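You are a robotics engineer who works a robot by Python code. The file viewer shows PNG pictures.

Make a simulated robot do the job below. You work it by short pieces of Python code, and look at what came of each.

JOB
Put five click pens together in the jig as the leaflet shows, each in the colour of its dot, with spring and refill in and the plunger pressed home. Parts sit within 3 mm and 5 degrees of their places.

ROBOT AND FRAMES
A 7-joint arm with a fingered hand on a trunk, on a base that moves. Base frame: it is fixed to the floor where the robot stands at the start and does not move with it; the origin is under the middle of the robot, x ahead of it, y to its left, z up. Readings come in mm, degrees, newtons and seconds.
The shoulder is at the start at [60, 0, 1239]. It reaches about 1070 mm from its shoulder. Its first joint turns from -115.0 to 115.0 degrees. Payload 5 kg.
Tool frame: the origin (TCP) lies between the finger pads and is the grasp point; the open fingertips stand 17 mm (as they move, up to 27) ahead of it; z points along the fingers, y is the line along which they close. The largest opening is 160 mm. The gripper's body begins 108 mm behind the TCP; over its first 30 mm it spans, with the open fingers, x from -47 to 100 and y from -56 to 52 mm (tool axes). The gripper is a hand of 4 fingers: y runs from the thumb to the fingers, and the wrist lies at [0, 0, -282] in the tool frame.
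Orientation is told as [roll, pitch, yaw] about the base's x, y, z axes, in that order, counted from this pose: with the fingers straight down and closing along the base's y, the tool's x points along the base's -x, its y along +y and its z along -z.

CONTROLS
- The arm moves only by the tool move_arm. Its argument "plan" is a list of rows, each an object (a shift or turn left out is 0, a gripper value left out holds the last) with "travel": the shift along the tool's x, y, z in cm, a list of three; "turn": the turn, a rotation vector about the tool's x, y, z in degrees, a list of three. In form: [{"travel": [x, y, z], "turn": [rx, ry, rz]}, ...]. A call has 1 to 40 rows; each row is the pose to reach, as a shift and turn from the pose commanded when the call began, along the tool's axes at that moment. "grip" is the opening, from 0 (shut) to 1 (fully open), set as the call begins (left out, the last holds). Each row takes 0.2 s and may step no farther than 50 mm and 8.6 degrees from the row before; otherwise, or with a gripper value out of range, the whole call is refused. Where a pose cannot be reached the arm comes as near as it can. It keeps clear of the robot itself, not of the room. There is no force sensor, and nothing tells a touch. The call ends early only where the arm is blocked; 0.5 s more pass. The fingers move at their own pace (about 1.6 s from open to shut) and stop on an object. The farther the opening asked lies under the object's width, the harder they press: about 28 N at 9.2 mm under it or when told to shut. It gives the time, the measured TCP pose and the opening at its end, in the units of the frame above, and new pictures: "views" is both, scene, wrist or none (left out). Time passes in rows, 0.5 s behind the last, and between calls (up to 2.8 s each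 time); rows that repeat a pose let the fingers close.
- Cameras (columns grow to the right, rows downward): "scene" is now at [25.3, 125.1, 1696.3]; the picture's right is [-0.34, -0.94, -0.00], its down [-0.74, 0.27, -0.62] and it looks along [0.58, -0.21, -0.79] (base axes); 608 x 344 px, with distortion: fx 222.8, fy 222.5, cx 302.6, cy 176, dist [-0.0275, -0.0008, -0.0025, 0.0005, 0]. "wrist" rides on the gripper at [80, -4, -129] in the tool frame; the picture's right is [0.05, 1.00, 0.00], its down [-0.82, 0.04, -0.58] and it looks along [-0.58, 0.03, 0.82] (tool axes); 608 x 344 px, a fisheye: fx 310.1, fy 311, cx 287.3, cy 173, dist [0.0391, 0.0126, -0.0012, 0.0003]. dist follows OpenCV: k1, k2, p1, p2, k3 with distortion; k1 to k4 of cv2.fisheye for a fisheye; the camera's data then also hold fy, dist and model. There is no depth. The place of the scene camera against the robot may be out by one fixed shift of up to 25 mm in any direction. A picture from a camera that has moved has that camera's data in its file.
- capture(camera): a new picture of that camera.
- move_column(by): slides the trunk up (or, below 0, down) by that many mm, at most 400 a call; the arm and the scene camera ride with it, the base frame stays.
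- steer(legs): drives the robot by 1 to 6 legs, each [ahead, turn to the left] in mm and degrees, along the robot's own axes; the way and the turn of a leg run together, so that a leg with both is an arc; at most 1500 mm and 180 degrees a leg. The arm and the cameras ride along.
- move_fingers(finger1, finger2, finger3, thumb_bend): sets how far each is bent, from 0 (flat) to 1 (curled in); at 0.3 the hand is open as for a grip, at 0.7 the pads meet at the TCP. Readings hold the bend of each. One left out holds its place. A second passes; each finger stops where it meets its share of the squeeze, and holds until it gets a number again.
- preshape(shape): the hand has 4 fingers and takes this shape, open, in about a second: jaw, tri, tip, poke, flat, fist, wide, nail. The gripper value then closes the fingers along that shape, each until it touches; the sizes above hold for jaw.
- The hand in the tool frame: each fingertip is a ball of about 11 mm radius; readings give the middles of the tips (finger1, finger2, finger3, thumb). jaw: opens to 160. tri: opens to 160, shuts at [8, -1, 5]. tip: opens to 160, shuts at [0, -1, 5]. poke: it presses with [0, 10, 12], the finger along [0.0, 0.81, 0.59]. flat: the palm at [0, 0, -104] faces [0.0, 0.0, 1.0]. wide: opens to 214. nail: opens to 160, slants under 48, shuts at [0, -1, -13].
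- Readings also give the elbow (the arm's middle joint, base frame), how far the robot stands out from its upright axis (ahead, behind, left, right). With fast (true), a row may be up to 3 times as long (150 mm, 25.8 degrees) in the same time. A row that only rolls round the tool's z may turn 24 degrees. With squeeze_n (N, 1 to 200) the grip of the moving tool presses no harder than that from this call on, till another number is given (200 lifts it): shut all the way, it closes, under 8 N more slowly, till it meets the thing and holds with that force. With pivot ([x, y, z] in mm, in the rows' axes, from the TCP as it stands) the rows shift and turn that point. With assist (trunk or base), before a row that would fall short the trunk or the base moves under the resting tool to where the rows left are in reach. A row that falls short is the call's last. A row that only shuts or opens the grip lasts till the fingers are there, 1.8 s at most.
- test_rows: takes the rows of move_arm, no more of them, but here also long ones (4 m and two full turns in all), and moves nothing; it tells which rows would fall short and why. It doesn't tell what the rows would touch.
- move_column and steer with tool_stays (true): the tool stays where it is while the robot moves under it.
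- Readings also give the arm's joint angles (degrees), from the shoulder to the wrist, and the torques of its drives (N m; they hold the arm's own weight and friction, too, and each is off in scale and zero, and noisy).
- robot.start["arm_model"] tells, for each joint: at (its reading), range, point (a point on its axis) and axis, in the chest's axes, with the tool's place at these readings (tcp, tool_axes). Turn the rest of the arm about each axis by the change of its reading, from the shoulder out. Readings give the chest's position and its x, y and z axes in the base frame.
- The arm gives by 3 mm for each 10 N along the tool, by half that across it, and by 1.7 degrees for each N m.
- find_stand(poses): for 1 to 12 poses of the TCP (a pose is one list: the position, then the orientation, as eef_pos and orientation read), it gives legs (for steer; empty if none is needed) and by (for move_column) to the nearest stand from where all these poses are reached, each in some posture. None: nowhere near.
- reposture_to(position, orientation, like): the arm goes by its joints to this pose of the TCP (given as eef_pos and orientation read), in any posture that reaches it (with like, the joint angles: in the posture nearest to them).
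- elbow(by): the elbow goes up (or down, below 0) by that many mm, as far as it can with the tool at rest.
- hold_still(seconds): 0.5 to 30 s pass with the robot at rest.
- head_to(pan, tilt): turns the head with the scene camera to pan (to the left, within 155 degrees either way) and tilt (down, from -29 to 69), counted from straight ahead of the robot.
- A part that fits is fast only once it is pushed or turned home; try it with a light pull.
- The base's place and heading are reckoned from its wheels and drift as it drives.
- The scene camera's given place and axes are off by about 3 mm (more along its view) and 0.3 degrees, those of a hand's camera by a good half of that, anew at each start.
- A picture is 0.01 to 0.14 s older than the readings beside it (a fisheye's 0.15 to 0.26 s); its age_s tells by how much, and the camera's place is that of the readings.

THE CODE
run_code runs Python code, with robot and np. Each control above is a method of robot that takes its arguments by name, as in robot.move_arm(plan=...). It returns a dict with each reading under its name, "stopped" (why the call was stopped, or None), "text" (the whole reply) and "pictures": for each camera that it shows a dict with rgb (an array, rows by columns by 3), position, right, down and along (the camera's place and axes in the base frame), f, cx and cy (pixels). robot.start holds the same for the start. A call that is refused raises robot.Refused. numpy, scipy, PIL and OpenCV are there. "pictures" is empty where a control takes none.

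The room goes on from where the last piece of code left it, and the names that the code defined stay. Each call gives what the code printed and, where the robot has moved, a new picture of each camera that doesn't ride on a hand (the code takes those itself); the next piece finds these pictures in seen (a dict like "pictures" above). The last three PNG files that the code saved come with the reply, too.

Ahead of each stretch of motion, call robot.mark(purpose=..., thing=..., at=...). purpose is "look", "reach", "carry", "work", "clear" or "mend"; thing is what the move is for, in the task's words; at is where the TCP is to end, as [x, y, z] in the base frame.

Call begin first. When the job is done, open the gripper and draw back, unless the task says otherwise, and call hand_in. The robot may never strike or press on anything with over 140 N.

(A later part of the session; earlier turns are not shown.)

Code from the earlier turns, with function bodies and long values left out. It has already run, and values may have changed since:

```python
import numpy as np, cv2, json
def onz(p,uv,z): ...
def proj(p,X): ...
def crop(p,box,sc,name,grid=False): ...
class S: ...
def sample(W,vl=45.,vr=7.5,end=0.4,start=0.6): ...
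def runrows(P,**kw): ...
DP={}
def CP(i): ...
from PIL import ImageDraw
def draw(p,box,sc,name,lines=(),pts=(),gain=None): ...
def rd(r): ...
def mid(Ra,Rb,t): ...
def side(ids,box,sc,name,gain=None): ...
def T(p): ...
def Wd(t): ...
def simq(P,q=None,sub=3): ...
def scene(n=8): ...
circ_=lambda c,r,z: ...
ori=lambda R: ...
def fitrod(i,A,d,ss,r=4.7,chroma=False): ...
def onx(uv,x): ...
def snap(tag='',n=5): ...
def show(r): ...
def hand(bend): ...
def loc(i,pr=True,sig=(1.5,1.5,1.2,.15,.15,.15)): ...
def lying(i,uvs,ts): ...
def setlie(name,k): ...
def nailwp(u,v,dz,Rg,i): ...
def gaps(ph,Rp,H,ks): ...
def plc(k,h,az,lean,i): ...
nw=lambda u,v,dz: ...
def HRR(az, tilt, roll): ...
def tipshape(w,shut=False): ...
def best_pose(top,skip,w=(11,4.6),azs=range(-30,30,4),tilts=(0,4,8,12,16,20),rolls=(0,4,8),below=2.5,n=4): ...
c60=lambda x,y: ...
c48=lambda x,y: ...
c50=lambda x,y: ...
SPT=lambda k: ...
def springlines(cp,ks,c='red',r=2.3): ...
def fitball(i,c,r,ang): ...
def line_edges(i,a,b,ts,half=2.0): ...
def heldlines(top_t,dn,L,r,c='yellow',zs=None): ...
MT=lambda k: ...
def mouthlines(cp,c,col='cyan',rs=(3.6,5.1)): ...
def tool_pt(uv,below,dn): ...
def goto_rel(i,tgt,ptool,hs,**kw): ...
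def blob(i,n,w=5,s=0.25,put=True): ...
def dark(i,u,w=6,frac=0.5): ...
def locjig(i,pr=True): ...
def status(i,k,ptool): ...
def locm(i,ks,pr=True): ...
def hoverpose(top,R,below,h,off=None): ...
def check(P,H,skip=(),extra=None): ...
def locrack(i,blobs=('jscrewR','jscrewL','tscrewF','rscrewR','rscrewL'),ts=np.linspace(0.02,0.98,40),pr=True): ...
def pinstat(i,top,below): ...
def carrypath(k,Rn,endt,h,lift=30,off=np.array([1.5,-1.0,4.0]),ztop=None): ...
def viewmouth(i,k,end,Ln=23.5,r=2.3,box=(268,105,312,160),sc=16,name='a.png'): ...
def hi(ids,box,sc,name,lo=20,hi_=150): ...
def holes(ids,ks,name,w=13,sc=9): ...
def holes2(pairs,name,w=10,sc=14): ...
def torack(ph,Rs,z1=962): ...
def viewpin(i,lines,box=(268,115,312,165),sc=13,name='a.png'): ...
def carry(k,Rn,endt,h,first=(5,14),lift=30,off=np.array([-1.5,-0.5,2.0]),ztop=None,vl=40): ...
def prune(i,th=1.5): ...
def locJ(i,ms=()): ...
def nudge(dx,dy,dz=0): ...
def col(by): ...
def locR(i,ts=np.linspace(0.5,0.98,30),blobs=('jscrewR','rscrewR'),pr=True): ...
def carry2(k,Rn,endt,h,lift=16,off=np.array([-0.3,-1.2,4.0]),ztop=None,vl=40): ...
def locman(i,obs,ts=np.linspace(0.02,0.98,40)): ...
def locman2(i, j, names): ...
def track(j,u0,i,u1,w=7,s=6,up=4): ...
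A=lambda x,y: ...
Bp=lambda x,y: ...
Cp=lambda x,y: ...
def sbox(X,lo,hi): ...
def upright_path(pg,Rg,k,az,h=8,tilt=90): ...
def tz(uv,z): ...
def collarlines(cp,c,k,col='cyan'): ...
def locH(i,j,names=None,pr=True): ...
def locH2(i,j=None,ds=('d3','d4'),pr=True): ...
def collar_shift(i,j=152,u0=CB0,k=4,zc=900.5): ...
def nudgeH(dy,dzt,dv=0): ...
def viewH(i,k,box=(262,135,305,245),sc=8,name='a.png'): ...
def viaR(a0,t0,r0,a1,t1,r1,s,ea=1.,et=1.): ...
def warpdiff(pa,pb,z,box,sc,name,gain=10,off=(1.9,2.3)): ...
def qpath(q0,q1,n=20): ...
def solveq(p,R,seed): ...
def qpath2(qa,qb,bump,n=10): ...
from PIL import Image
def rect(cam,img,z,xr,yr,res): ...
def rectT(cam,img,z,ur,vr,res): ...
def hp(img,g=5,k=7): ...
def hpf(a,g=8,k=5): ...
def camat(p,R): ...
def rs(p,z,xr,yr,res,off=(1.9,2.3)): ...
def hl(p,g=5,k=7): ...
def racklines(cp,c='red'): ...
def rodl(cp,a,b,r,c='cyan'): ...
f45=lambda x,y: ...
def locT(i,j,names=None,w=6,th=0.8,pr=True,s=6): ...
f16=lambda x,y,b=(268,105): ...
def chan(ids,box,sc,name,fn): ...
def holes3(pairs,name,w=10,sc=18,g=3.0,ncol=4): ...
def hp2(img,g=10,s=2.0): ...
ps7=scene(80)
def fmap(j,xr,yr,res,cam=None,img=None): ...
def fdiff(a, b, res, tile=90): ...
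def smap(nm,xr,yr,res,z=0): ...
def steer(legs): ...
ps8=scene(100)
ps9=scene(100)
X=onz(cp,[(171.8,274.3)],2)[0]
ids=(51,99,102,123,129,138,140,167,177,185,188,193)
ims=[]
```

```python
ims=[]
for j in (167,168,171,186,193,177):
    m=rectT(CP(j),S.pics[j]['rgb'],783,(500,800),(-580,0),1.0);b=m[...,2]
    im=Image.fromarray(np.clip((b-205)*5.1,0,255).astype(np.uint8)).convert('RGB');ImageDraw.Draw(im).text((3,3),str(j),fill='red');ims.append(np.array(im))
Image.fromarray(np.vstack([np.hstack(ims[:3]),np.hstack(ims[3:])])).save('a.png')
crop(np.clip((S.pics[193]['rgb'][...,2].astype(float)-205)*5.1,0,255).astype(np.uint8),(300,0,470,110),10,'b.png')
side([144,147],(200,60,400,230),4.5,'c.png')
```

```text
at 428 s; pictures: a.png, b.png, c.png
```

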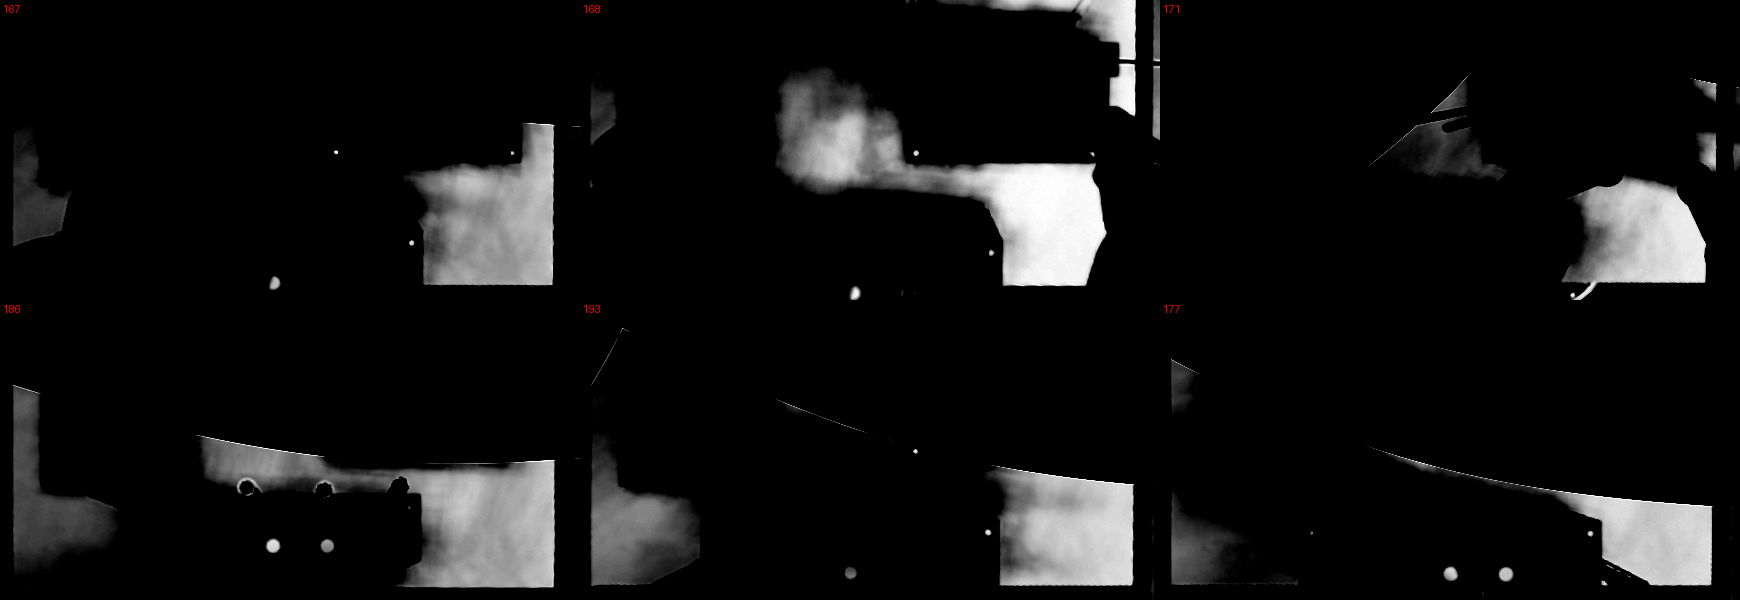

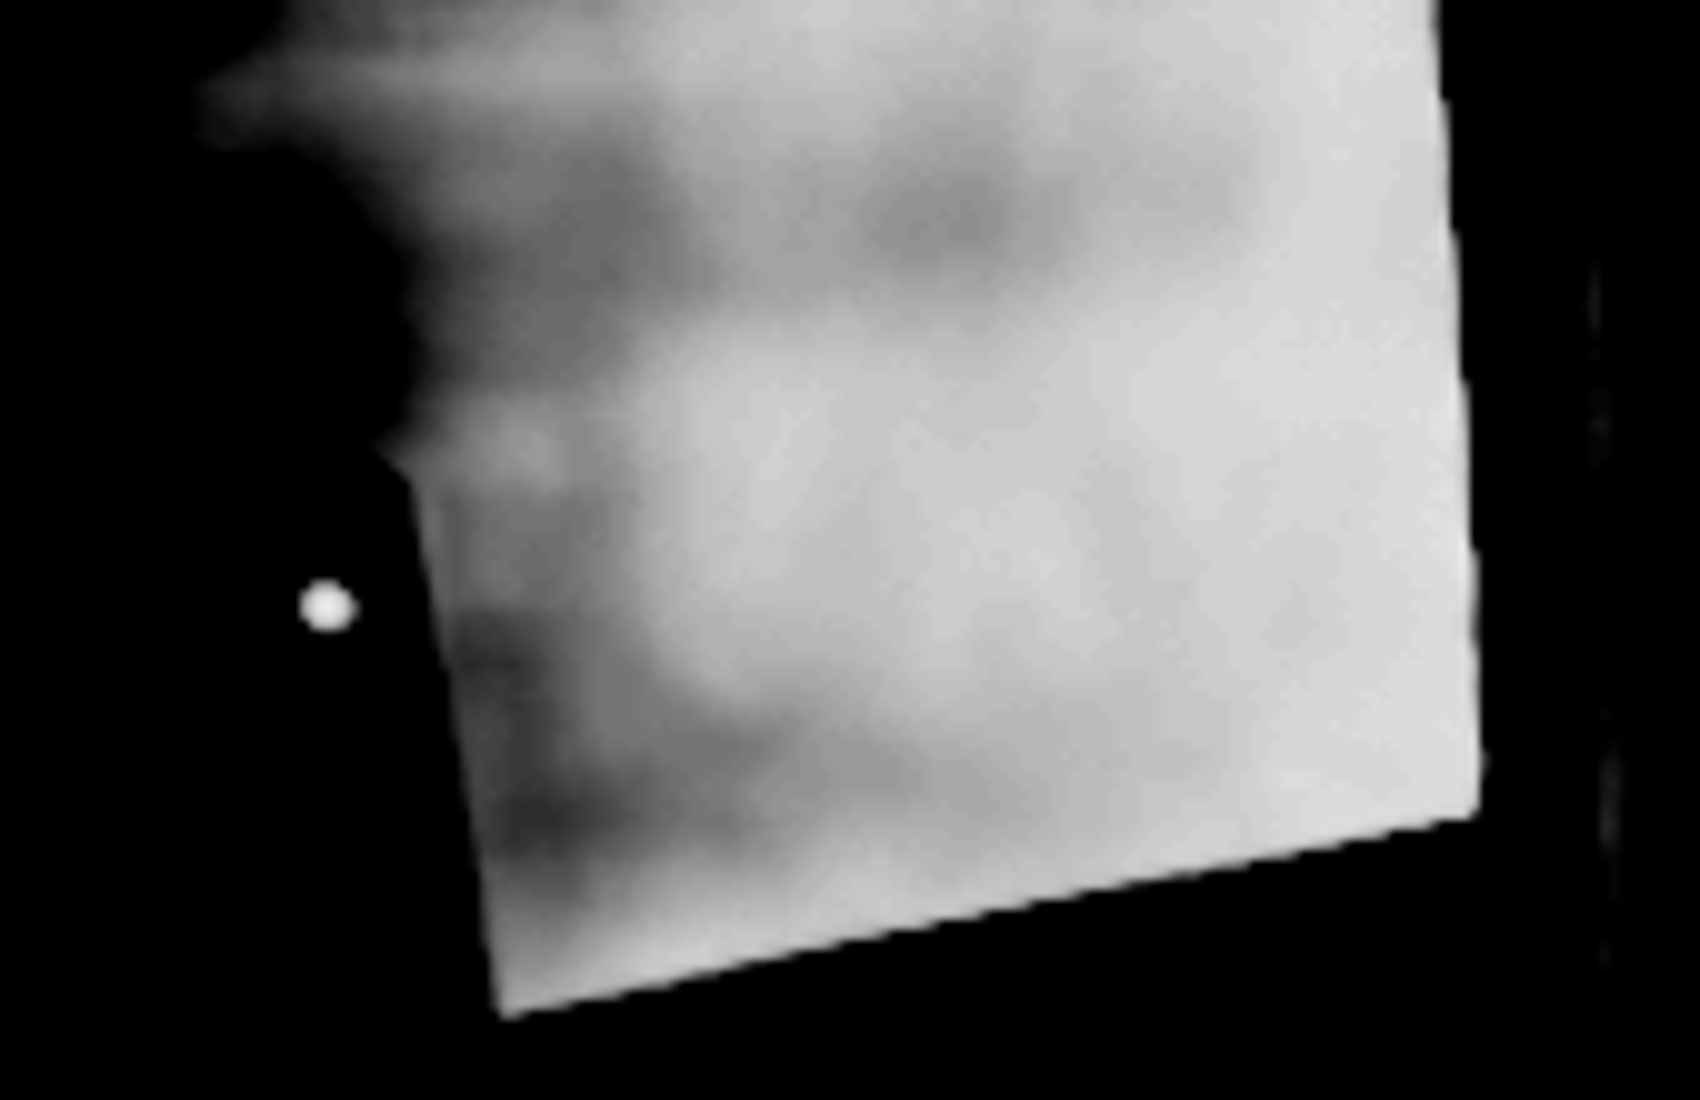

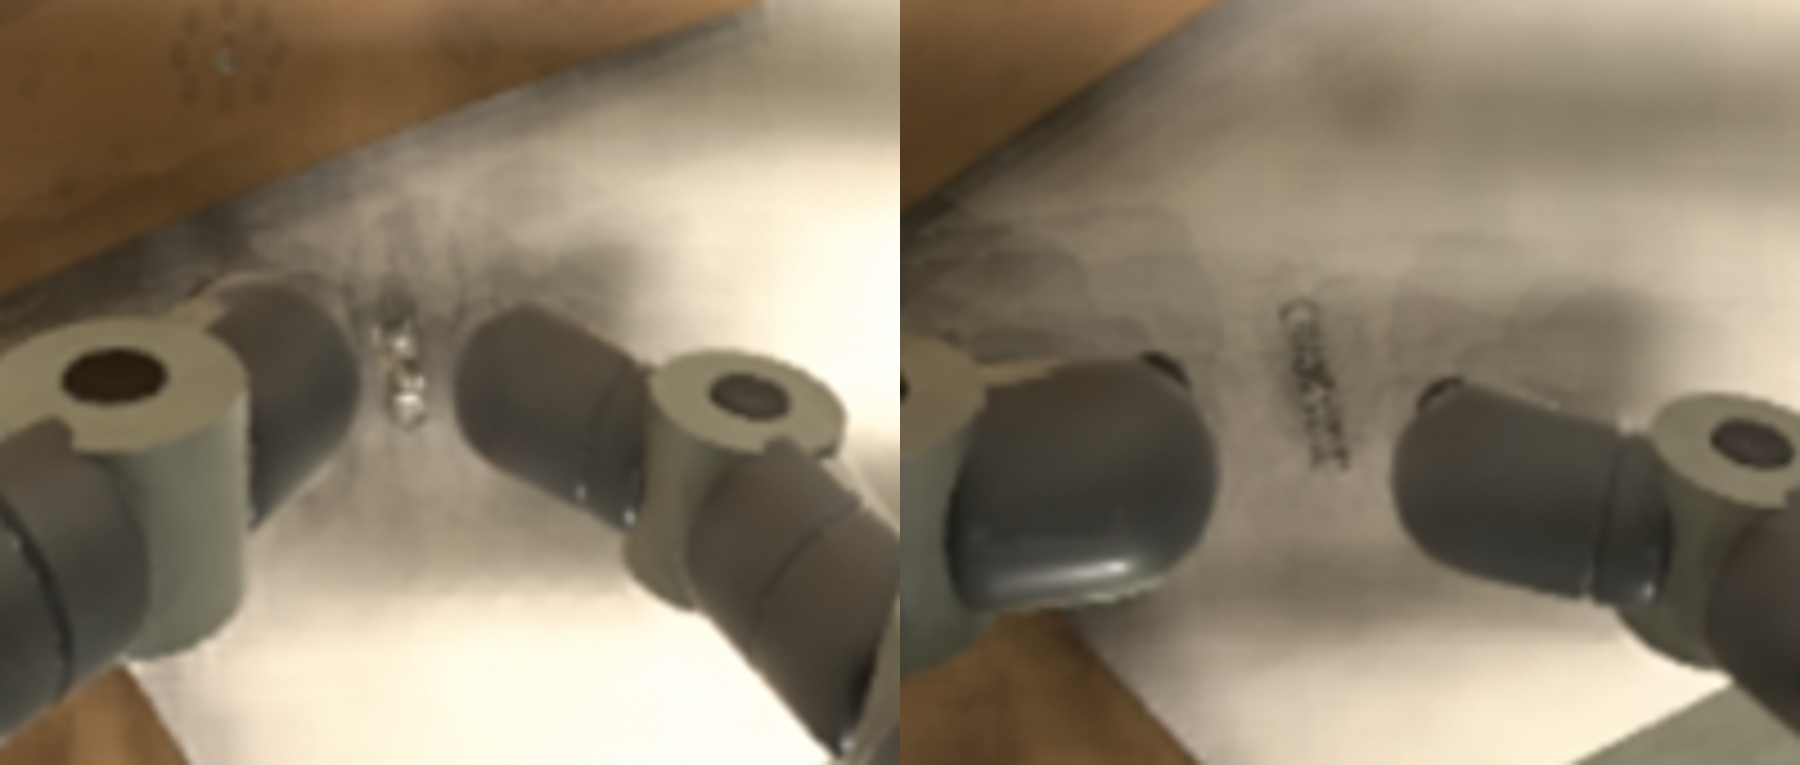

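```python
def hpc(img,g=8,k=9):
    a=np.asarray(img,np.float32);r=np.log(a[...,2]+8)-np.log(a[...,0]+8);m=cv2.medianBlur(np.clip(200+r*120,0,255).astype(np.uint8),k).astype(np.float32)
    return np.clip(128+(r-(m-200)/120)*128*g,0,255).astype(np.uint8)
crop(hpc(S.pics[167]['rgb']),(0,0,450,220),4,'a.png');crop(hpc(S.pics[168]['rgb']),(40,60,490,320),4,'b.png');crop(hpc(S.pics[193]['rgb']),(0,0,360,160),5,'c.png')
```

```text
at 428 s; pictures: a.png, b.png, c.png
```

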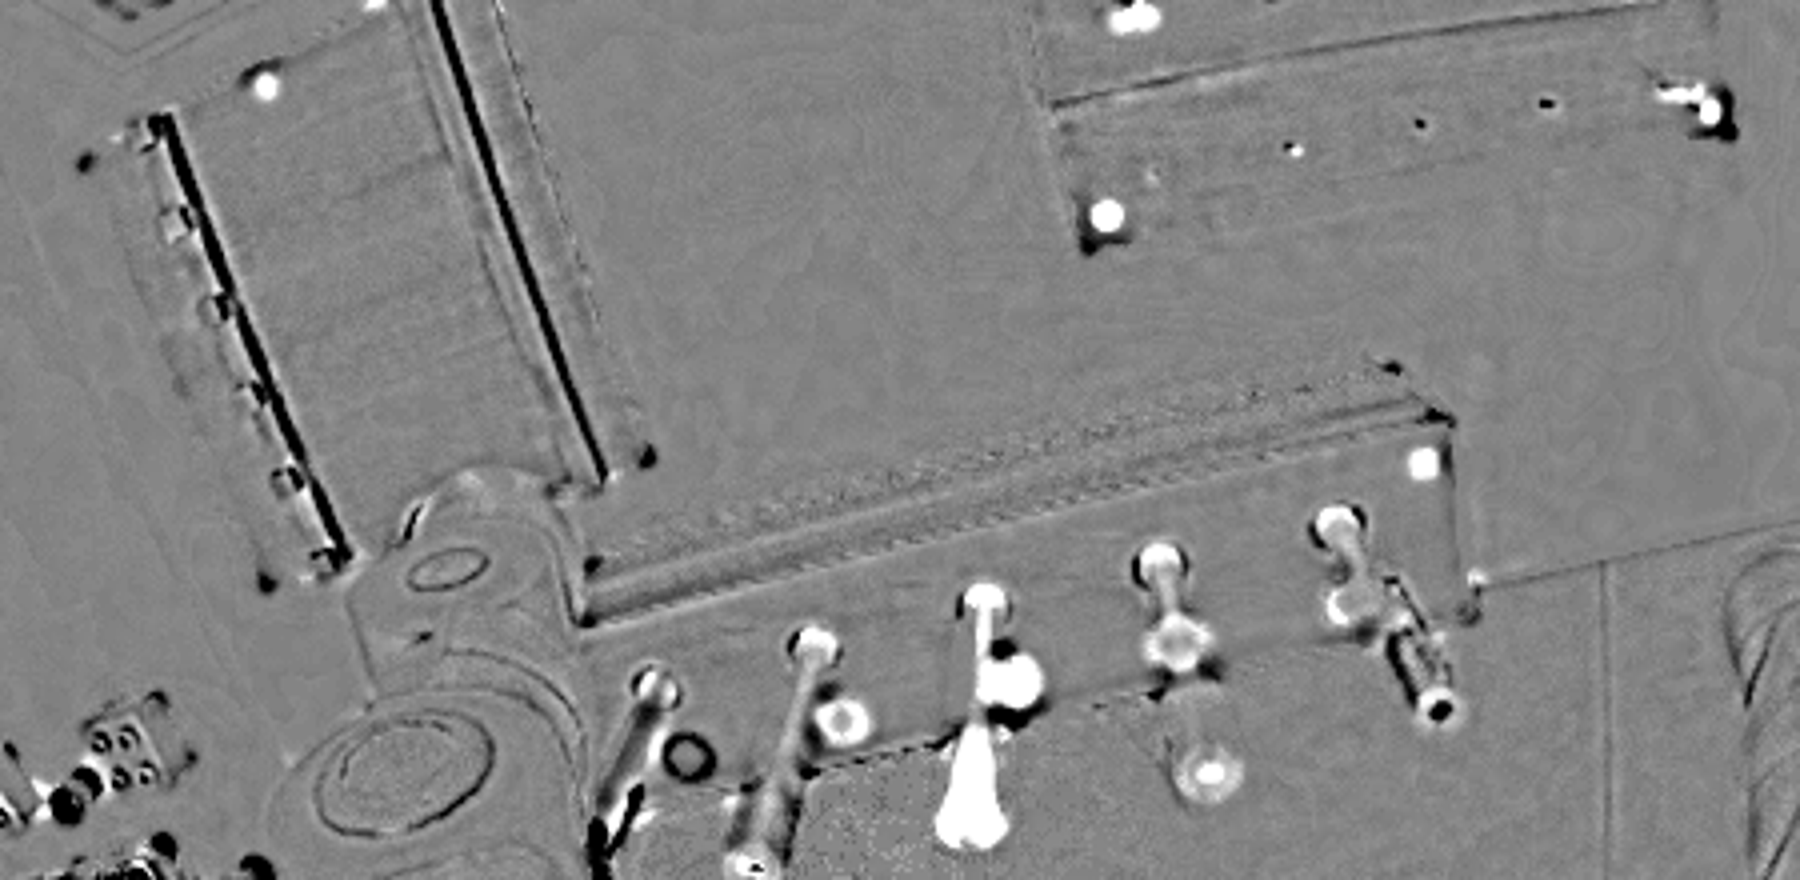

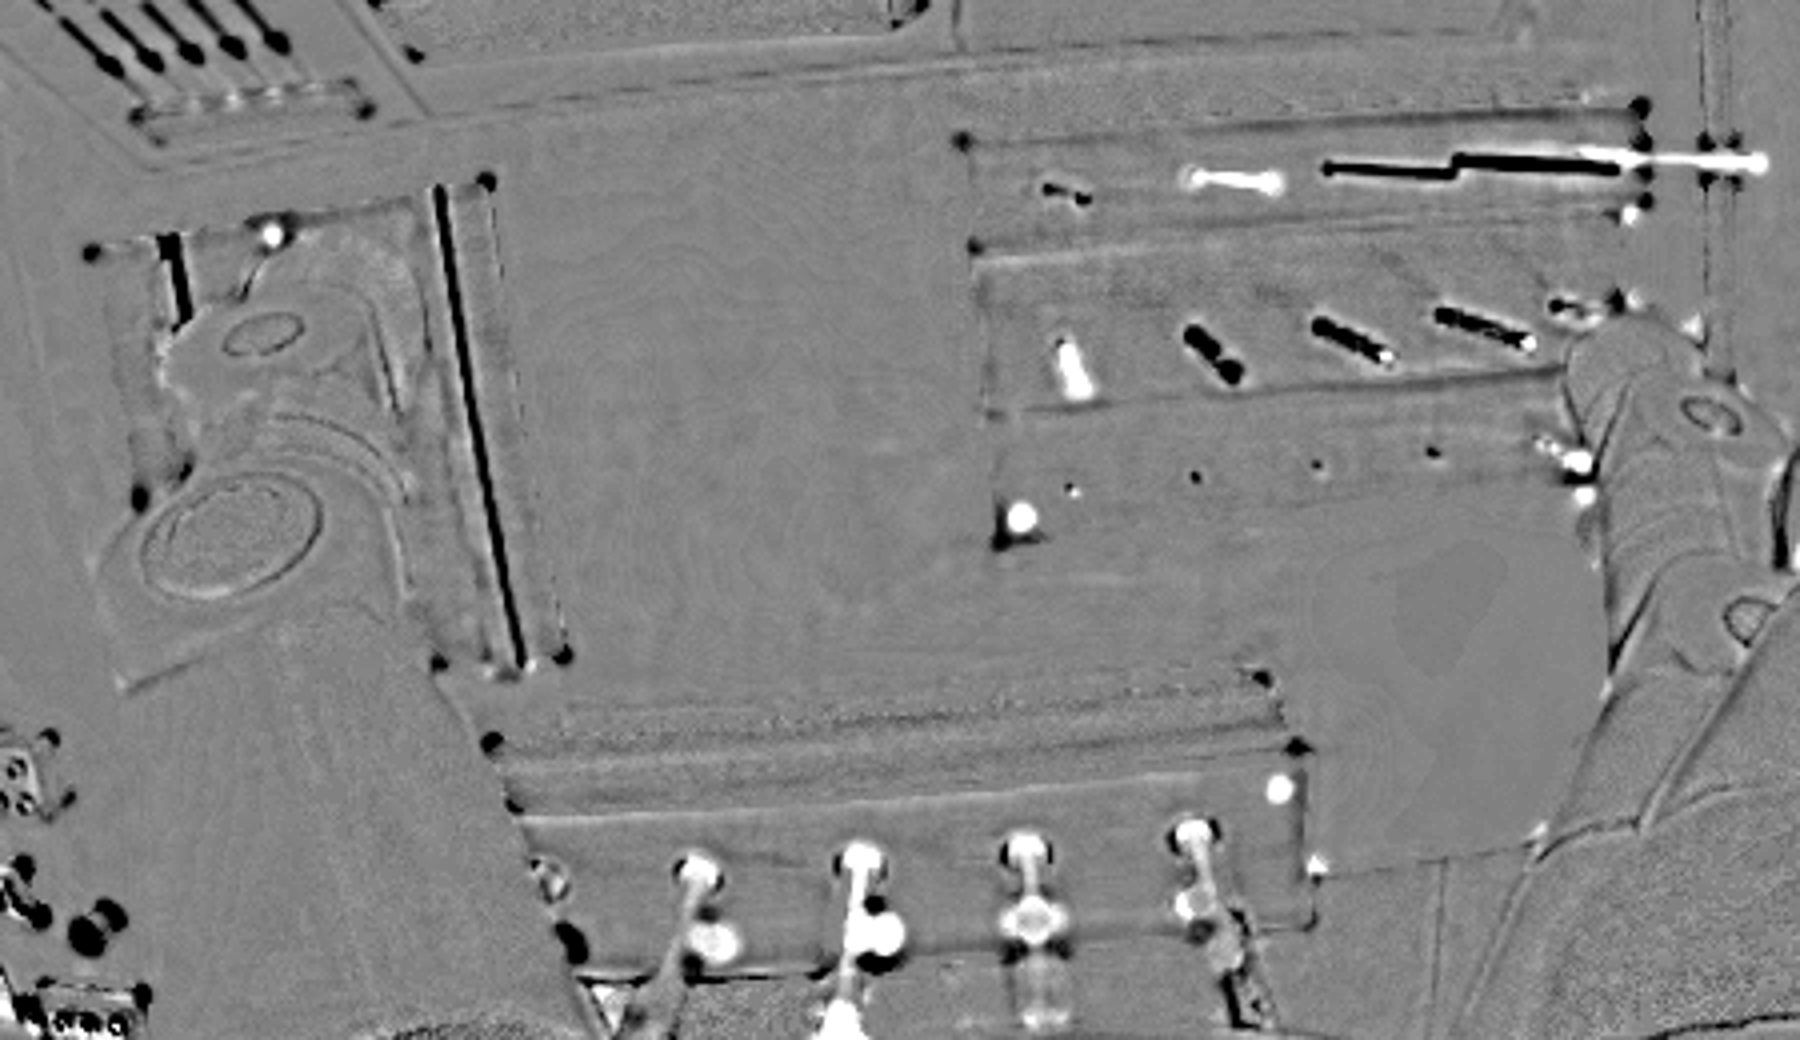

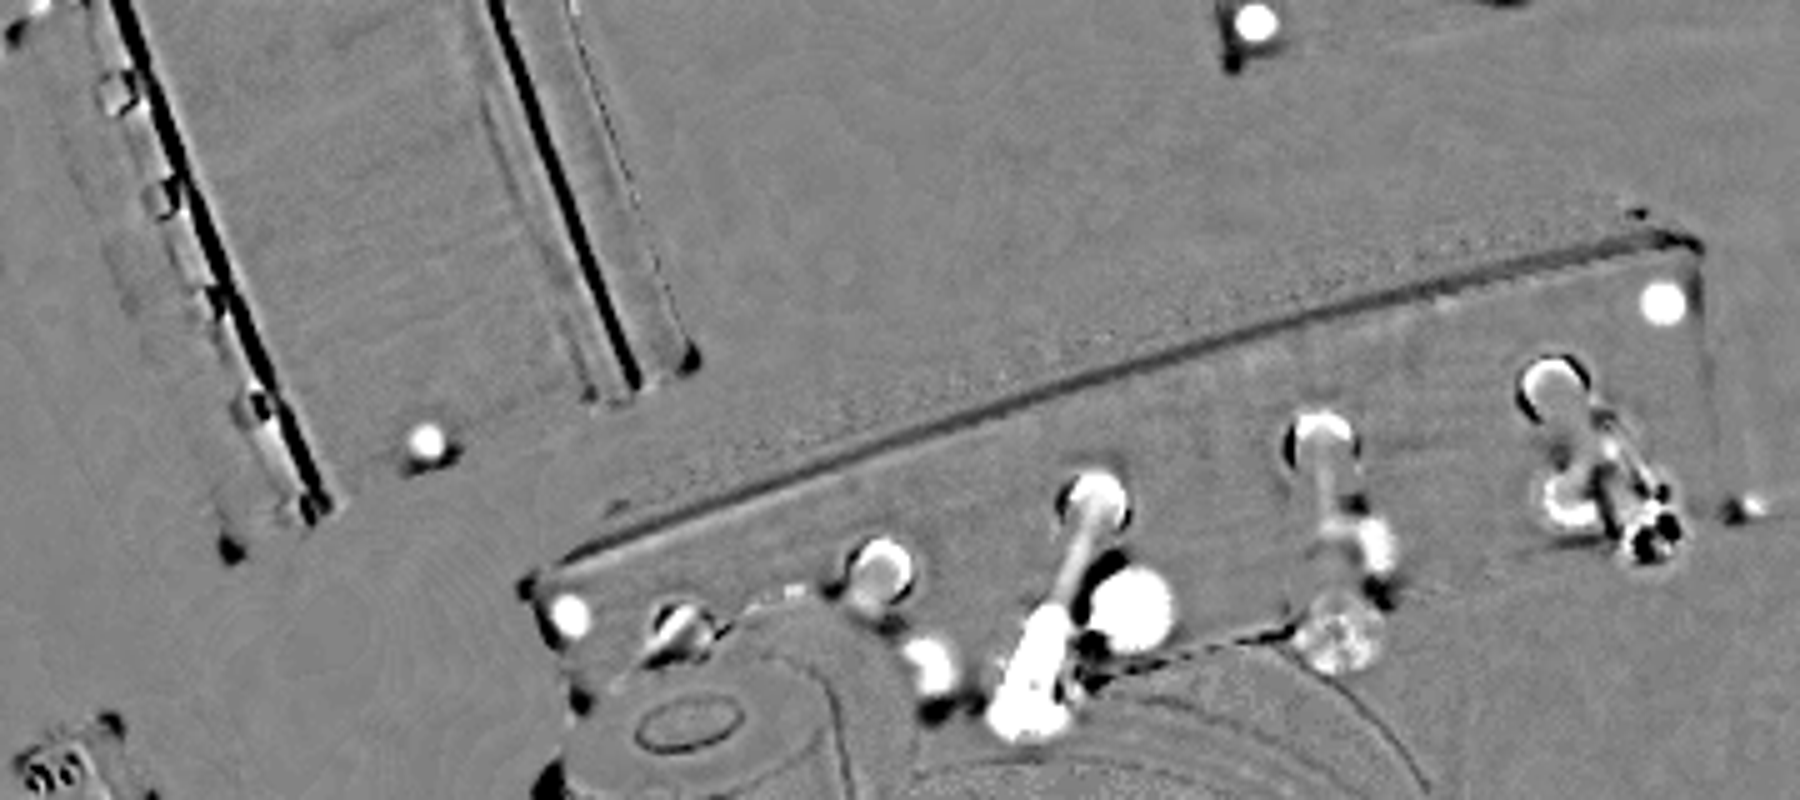

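```python
Rl=HRR(12,30,0);pl=Wd([585,70,1005])
c=camat(pl,Rl);print(T(c['position']))
for t in [(615,-75,784),(764,-75,784),(615,-170,784),(764,-170,784),(560,-150,782),(700,120,782),(700,500,782),(450,100,782),(850,-50,782)]: print(t,proj(c,Wd(t)).round())
q=dict(ps7);q['cx']-=1.9;q['cy']-=2.3;print(T(onz(q,[(215,161),(129,203)],782)).round())
P=sample([(Wd([575,-200,1008]),mid(S.R,Rl,.35)),(pl,Rl)]);check(P,tipshape(110));print(simq(P)[-1])
```

```text
[ 588.44   75.73 1159.33]
(615, -75, 784) [[400. 134.]]
(764, -75, 784) [[404.  22.]]
(615, -170, 784) [[463. 141.]]
(764, -170, 784) [[466.  36.]]
(560, -150, 782) [[446. 181.]]
(700, 120, 782) [[251.  52.]]
(700, 500, 782) [[14. 59.]]
(450, 100, 782) [[253. 252.]]
(850, -50, 782) [[386. -36.]]
[[757. 115. 782.]
 [772. 518. 782.]]
q range [-40.  18. -19. 103. -19.  -1.  70.] [ 24.  33.  10. 133. -14.  43. 118.] max step [13.4  3.8  8.6  5.5  1.7  5.3  7.9]
11 rows; nearest: [(44.8, 'bar2', 'thtip', 0), (51.5, 'bar1', 'thtip', 0), (54.7, 'bar4', 'f2tip', 0), (60.5, 'bar0', 'thtip', 2)]
every row is in reach
[-40.44  19.6  -18.93 132.99 -14.81  -1.35 117.73]
at 428 s; pictures: scene
```

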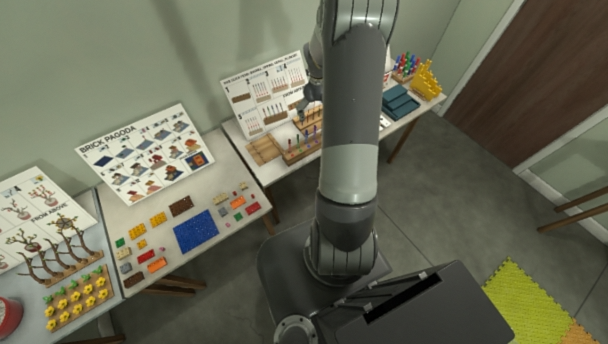

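```python
Rl=HRR(12,27,0);pl=Wd([612,55,1000])
P=sample([(Wd([585,-200,1005]),mid(S.R,Rl,.35)),(pl,Rl)]);print(simq(P)[-1])
robot.mark(purpose='mend',thing='lost spring',at=[float(x) for x in pl])
rd(runrows(P));S.last=robot.hold_still(seconds=0.5);p=snap('search left',n=40);i=S.i;DP[i]=DP[193].copy()
crop(p,(0,0,608,344),3,'a.png');crop(hp2(p['rgb'],g=8),(0,0,608,344),3,'b.png');crop(hpc(p['rgb']),(0,0,608,344),3,'c.png')
```

```text
[-25.06  22.01  -5.8  126.78 -18.9    5.44 113.95]
t 430.5 stop None T [ 614.1   61.7 1007.5] w 109.2 q [-23.4, 21.8, -4.5, 126.6, -17.3, 6.2, 111.3] chest 1227.1
   err [0.9 7.  7.5] [0.2  0.35 0.24]
t 430.5 stop None T [ 614.1   61.7 1007.5] w 109.2 q [-23.4, 21.8, -4.5, 126.6, -17.3, 6.2, 111.3] chest 1227.1
   err [0.9 7.  7.5] [0.2  0.35 0.24]
   tips [[29.8, 123.7, -14.6], [0.1, 66.2, 6.6], [-30.3, 122.2, -11.9], [-0.3, -67.2, 3.1]] [0.02, 0.42, 0.03, 0.43] tq [0.37, -18.45, -0.7, -8.62, 0.06, -0.94, 0.03]
pic 194 search left
at 431 s; pictures: scene, a.png, b.png, c.png
```

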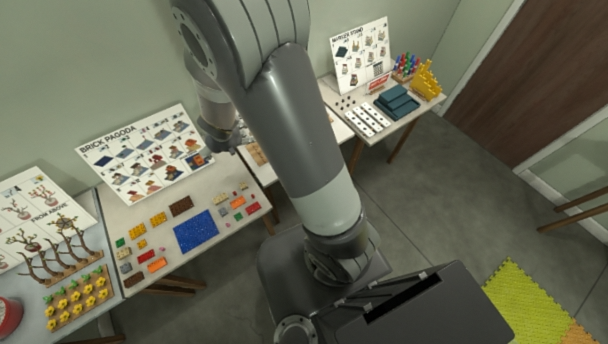

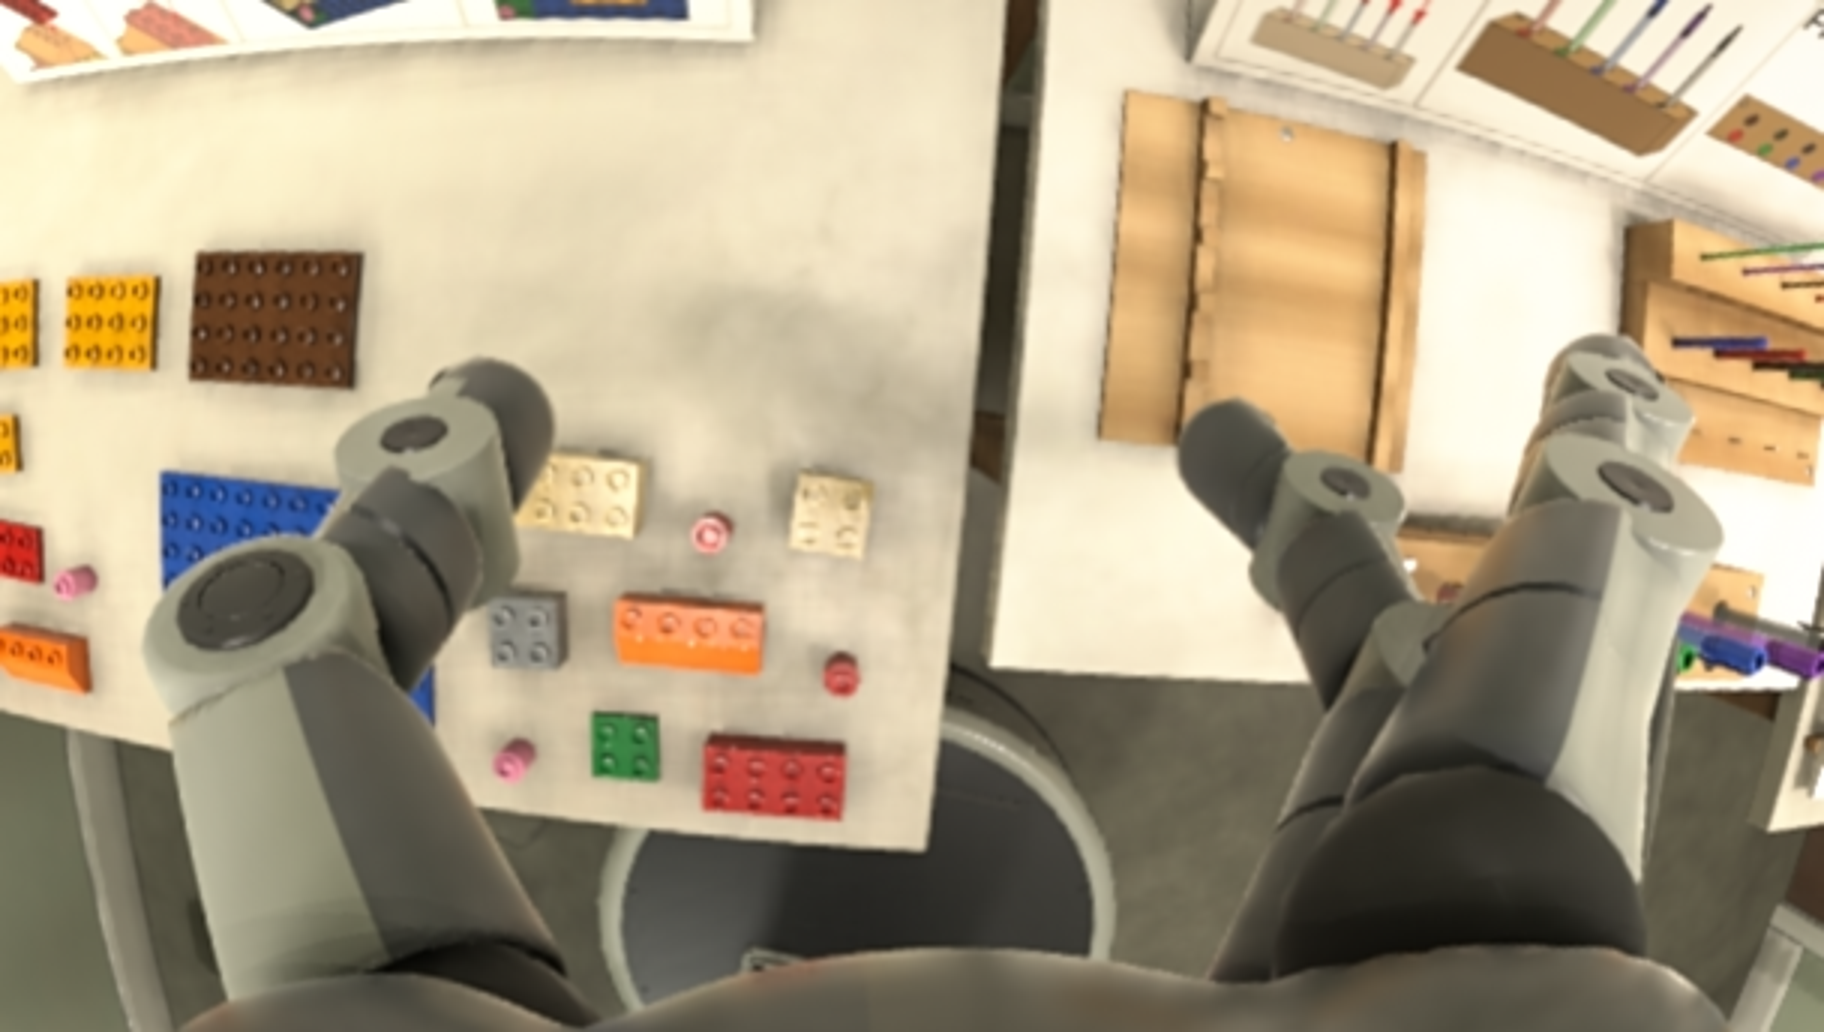

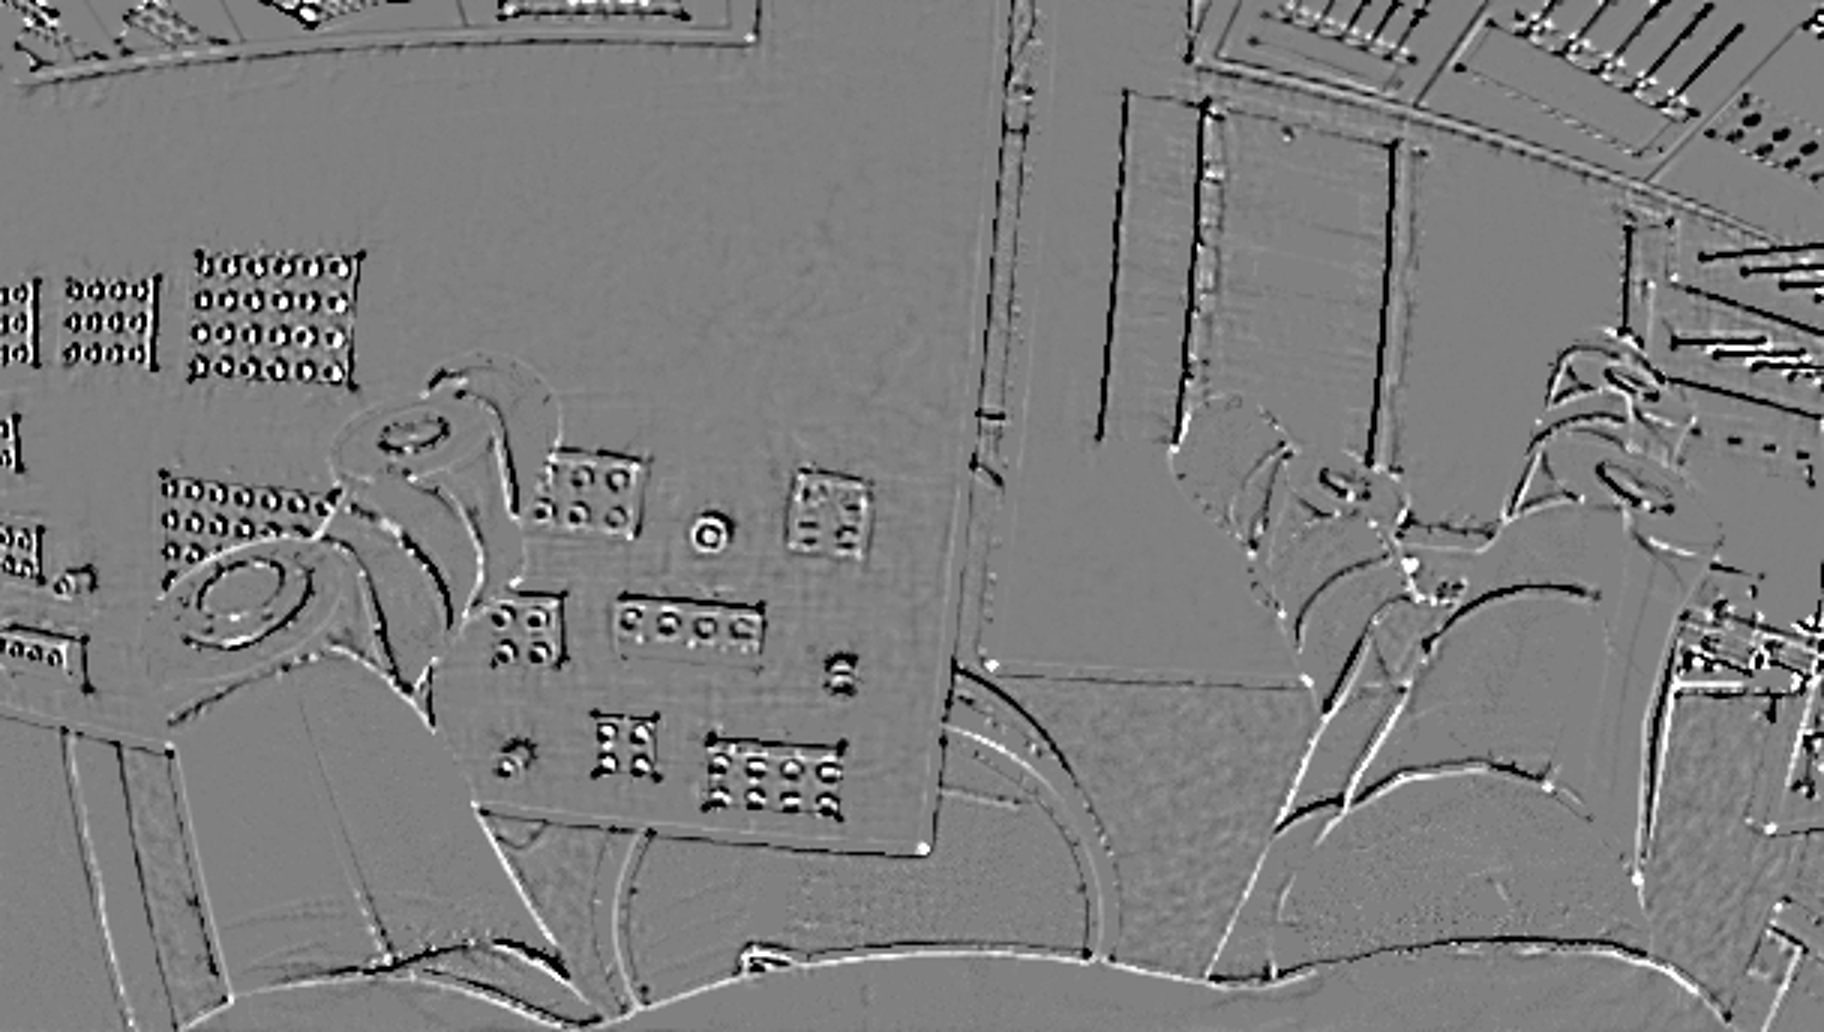

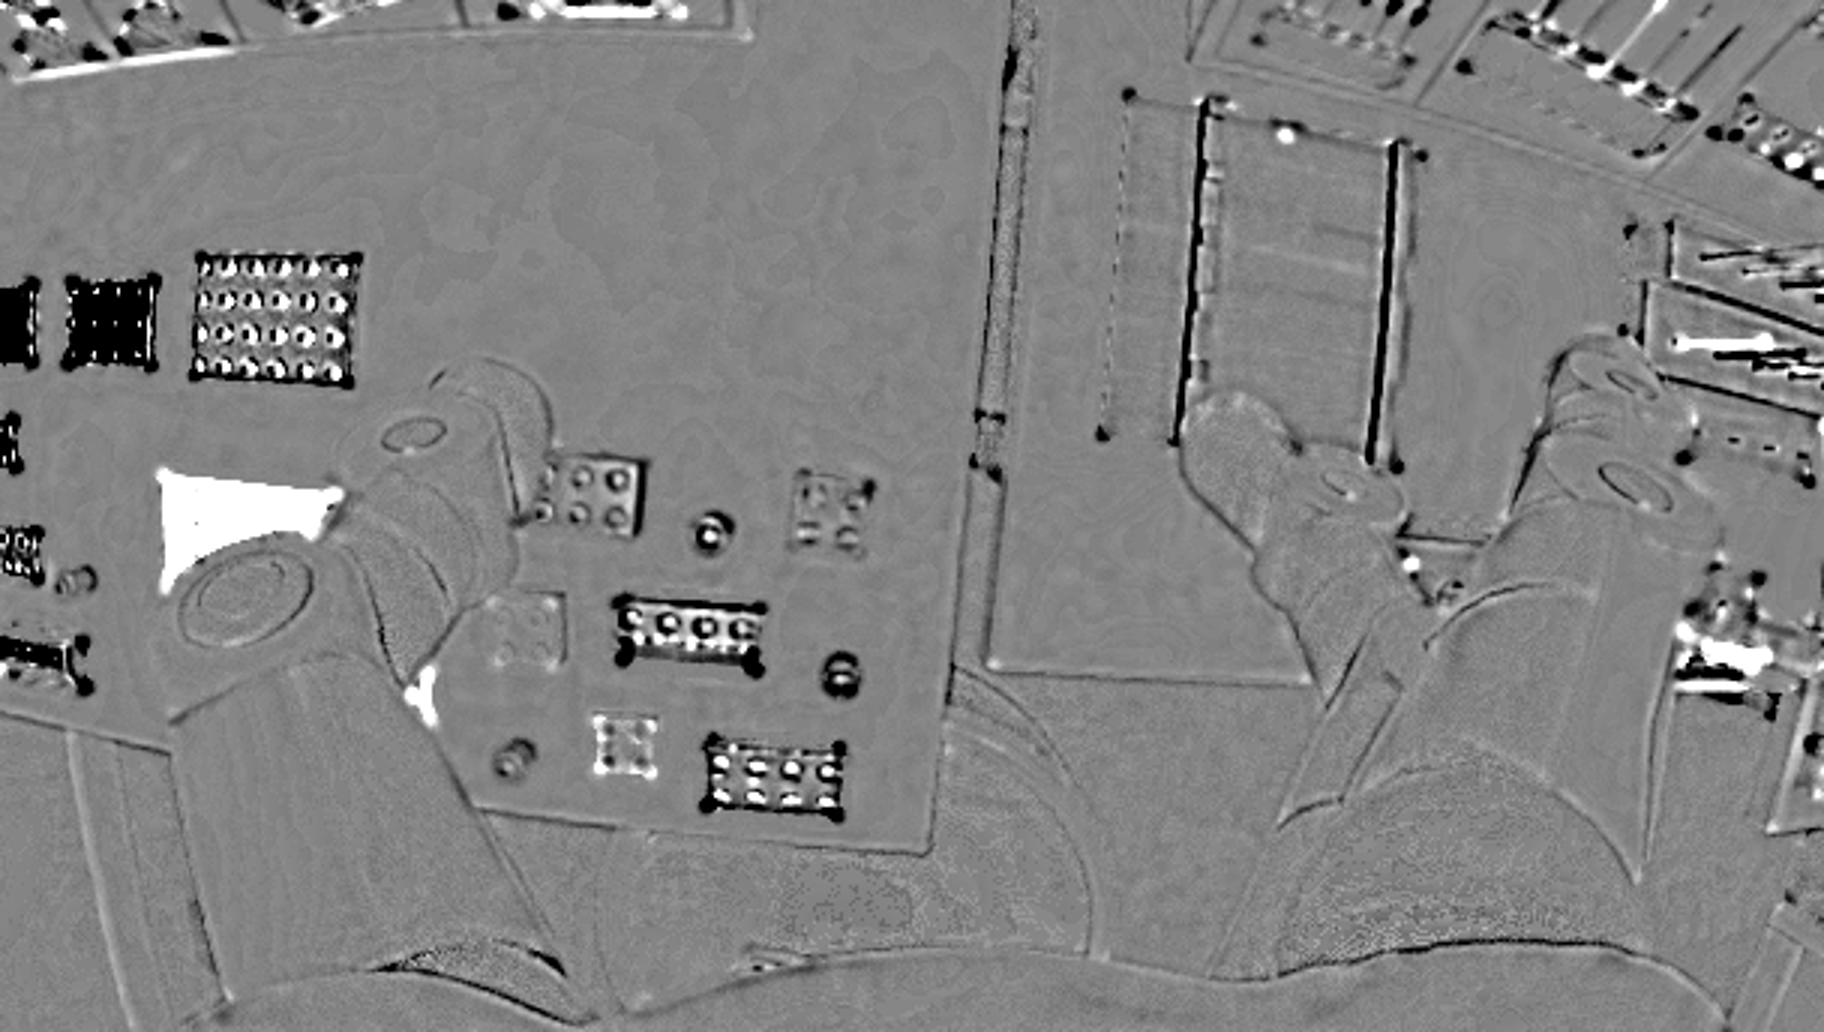

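```python
import inspect
print(S.i, T(S.p))
```

```text
194 [ 612.   55. 1000.]
at 431 s; pictures: none, as the robot has not moved
```

```python
ps11=scene(16)
from PIL import Image
Image.fromarray(ps11['rgb']).resize((1824,1032),Image.LANCZOS).save('a.png')
for i in range(120,195):
    p=S.pics[i]
    print(i,p.get('tag'),np.round(T(p['eef'])),np.round(p['R'][:,2],2))
print(S.last['text'][:1500])
```

```text
120 sp2 reopened [ 654. -422.  812.] [ 0.05 -0.08 -1.  ]
121 at sp2 b [ 655. -423.  812.] [ 0.05 -0.09 -1.  ]
122 sp2 shut b [ 655. -423.  812.] [ 0.05 -0.08 -1.  ]
123 spring over blue [ 567. -284.  961.] [ 0.05 -0.08 -1.  ]
124 spring over blue 2 [ 565. -282.  954.] [ 0.05 -0.08 -1.  ]
125 spring over blue 3 [ 565. -283.  953.] [ 0.05 -0.08 -1.  ]
126 spring in blue [ 565. -283.  948.] [ 0.05 -0.08 -1.  ]
127 spring in blue avg [ 565. -283.  948.] [ 0.05 -0.08 -1.  ]
128 spring in blue 2 [ 565. -284.  941.] [ 0.05 -0.08 -1.  ]
129 blue spring released [ 565. -284.  941.] [ 0.05 -0.08 -1.  ]
130 hover sp3 [ 654. -455.  823.] [ 0.05 -0.09 -1.  ]
131 at sp3 [ 656. -461.  811.] [ 0.05 -0.09 -1.  ]
132 at sp3 b [ 657. -459.  811.] [ 0.05 -0.09 -1.  ]
133 sp3 shut [ 657. -459.  812.] [ 0.05 -0.09 -1.  ]
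134 sp3 reopened [ 655. -456.  810.] [ 0.05 -0.09 -1.  ]
135 at sp3 c [ 654. -457.  812.] [ 0.05 -0.09 -1.  ]
136 at sp3 d [ 655. -459.  812.] [ 0.05 -0.09 -1.  ]
137 sp3 shut b [ 655. -459.  812.] [ 0.05 -0.09 -1.  ]
138 spring over purple [ 564. -328.  958.] [ 0.05 -0.09 -1.  ]
139 purple check [ 564. -328.  958.] [ 0.05 -0.09 -1.  ]
140 look for sp3 [ 624. -407.  968.] [ 0.05 -0.09 -1.  ]
141 eased [ 625. -407.  968.] [ 0.05 -0.09 -1.  ]
142 over table [ 610. -461.  815.] [ 0.05 -0.09 -1.  ]
143 opened over table [ 610. -463.  807.] [ 0.05 -0.09 -1.  ]
144 at standing [ 612. -463.  804.] [ 0.05 -0.09 -1.  ]
145 standing shut [ 612. -463.  804.] [ 0.05 -0.09 -1.  ]
146 standing shut avg [ 612. -463.  804.] [ 0.05 -0.09 -1.  ]
147 nail over spring [ 594. -455.  794.] [-0.02 -0.08 -1.  ]
148 nails at spring [ 597. -455.  780.] [-0.02 -0.08 -1.  ]
149 nails shut [ 596. -455.  780.] [-0.02 -0.08 -1.  ]
150 nails lifted [ 595. -459.  807.] [-0.02 -0.08 -1.  ]
151 level over purple [ 569. -331.  955.] [ 0.98  0.17 -0.01]
152 before black [ 562. -378.  946.] [ 0.98  0.17 -0.01]
153 probe black [ 565. -376.  943.] [ 0.98  0.17 -0.01]
154 over black [ 572. -377.  945.] [ 0.98  0.17 -0.01]
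155 over black 2 [ 572. -377.  948.] [ 0.98  0.17 -0.01]
156 over black 3 [ 572. -378.  947.] [ 0.98  0.17 -0.01]
157 in black [ 572. -379.  942.] [ 0.98  0.17 -0.01]
158 in black 2 [ 571. -379.  937.] [ 0.98  0.18 -0.01]
159 black released [ 571. -379.  937.] [ 0.98  0.18 -0.01]
160 over fallen [ 673. -213.  822.] [-0.1   0.17 -0.98]
161 nails at fallen [ 667. -217.  783.] [-0.1   0.17 -0.98]
162 nails down [ 666. -218.  781.] [-0.1   0.17 -0.98]
163 nails shut 2 [ 668. -216.  781.] [-0.09  0.17 -0.98]
164 nails lifted 2 [ 667. -216.  824.] [-0.1   0.17 -0.98]
165 level over purple 2 [ 570. -332.  954.] [ 0.98  0.18 -0.  ]
166 search [ 570. -332.  954.] [ 0.98  0.18 -0.  ]
167 search from above [ 626. -330.  982.] [ 0.09 -0.08 -0.99]
168 search back [ 722. -332.  977.] [ 0.37  0.01 -0.93]
169 hover sp4 [ 654. -494.  823.] [ 0.06 -0.08 -1.  ]
170 hover sp4 b [ 654. -494.  823.] [ 0.06 -0.08 -1.  ]
171 at sp4 [ 654. -493.  811.] [ 0.06 -0.08 -1.  ]
172 at sp4 b [ 653. -496.  811.] [ 0.06 -0.08 -1.  ]
173 at sp4 c [ 653. -496.  811.] [ 0.06 -0.08 -1.  ]
174 at sp4 d [ 655. -495.  810.] [ 0.06 -0.08 -1.  ]
175 sp4 shut [ 655. -495.  810.] [ 0.06 -0.08 -1.  ]
176 lifted [ 655. -495.  823.] [ 0.06 -0.08 -1.  ]
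177 spring over green b [ 569. -235.  962.] [ 0.06 -0.08 -1.  ]
178 spring over green b avg [ 569. -235.  962.] [ 0.06 -0.08 -1.  ]
179 spring over green c [ 566. -236.  955.] [ 0.06 -0.08 -1.  ]
180 spring over green d [ 565. -237.  955.] [ 0.06 -0.08 -1.  ]
181 spring over green e [ 565. -238.  953.] [ 0.06 -0.08 -1.  ]
182 spring over green f [ 567. -238.  953.] [ 0.06 -0.08 -1.  ]
183 spring in green g [ 567. -237.  948.] [ 0.06 -0.08 -1.  ]
184 spring in green h [ 566. -238.  943.] [ 0.06 -0.08 -1.  ]
185 green spring released b [ 566. -238.  943.] [ 0.06 -0.08 -1.  ]
186 search floor [ 482. -339.  990.] [ 0.43  0.02 -0.9 ]
187 search floor avg [ 482. -339.  990.] [ 0.43  0.02 -0.9 ]
188 search floor backed [ 268. -300.  990.] [ 0.43  0.02 -0.9 ]
189 under table [ 358. -245.  595.] [ 0.86  0.1  -0.5 ]
190 under table 2 [ 526. -269.  307.] [ 0.7  0.1 -0.7]
191 under table 2 avg [ 526. -269.  307.] [ 0.7  0.1 -0.7]
192 toward base [ 353. -300.  591.] [ 0.08 -0.08 -0.99]
193 over jig again [ 571. -340.  989.] [ 0.08 -0.08 -0.99]
194 search left [ 614.   62. 1007.] [ 0.44  0.1  -0.89]
time: 431.0
eef_pos: [594.1, 168.0, 1007.3]
orientation: [-0.2, 27.0, -167.8]
gripper_width: 109.2
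shape: tip
bend: [0.02, 0.42, 0.03, 0.43]
fingertips: [[29.8, 123.7, -14.6], [0.1, 66.2, 6.6], [-30.3, 122.2, -11.9], [-0.3, -67.2, 3.1]]
joint angles: [-24.3, 21.8, -5.4, 126.7, -17.4, 5.7, 111.8]
joint torques: [1.14, -17.78, -0.12, -8.97, -0.06, -0.68, 0.01]
elbow: [240.6, 72.4, 1569.8]
trunk travel left (down, up): [-836.0, 154.0]
robot x, y, heading: [14.0, -1.4, 0.0]
stands out: [642.0, 302.0, 345.0, 345.0]
chest position: [13.3, -0.7, 1227.1]
chest axes: [[1.0, 0.0021, -0.0001], [-0.0021, 1.0, -0.0001], [0.0001, 0.0001, 1.0]]
head pan, tilt: [-25.0, 59.9]
at 431 s; pictures: a.png
```

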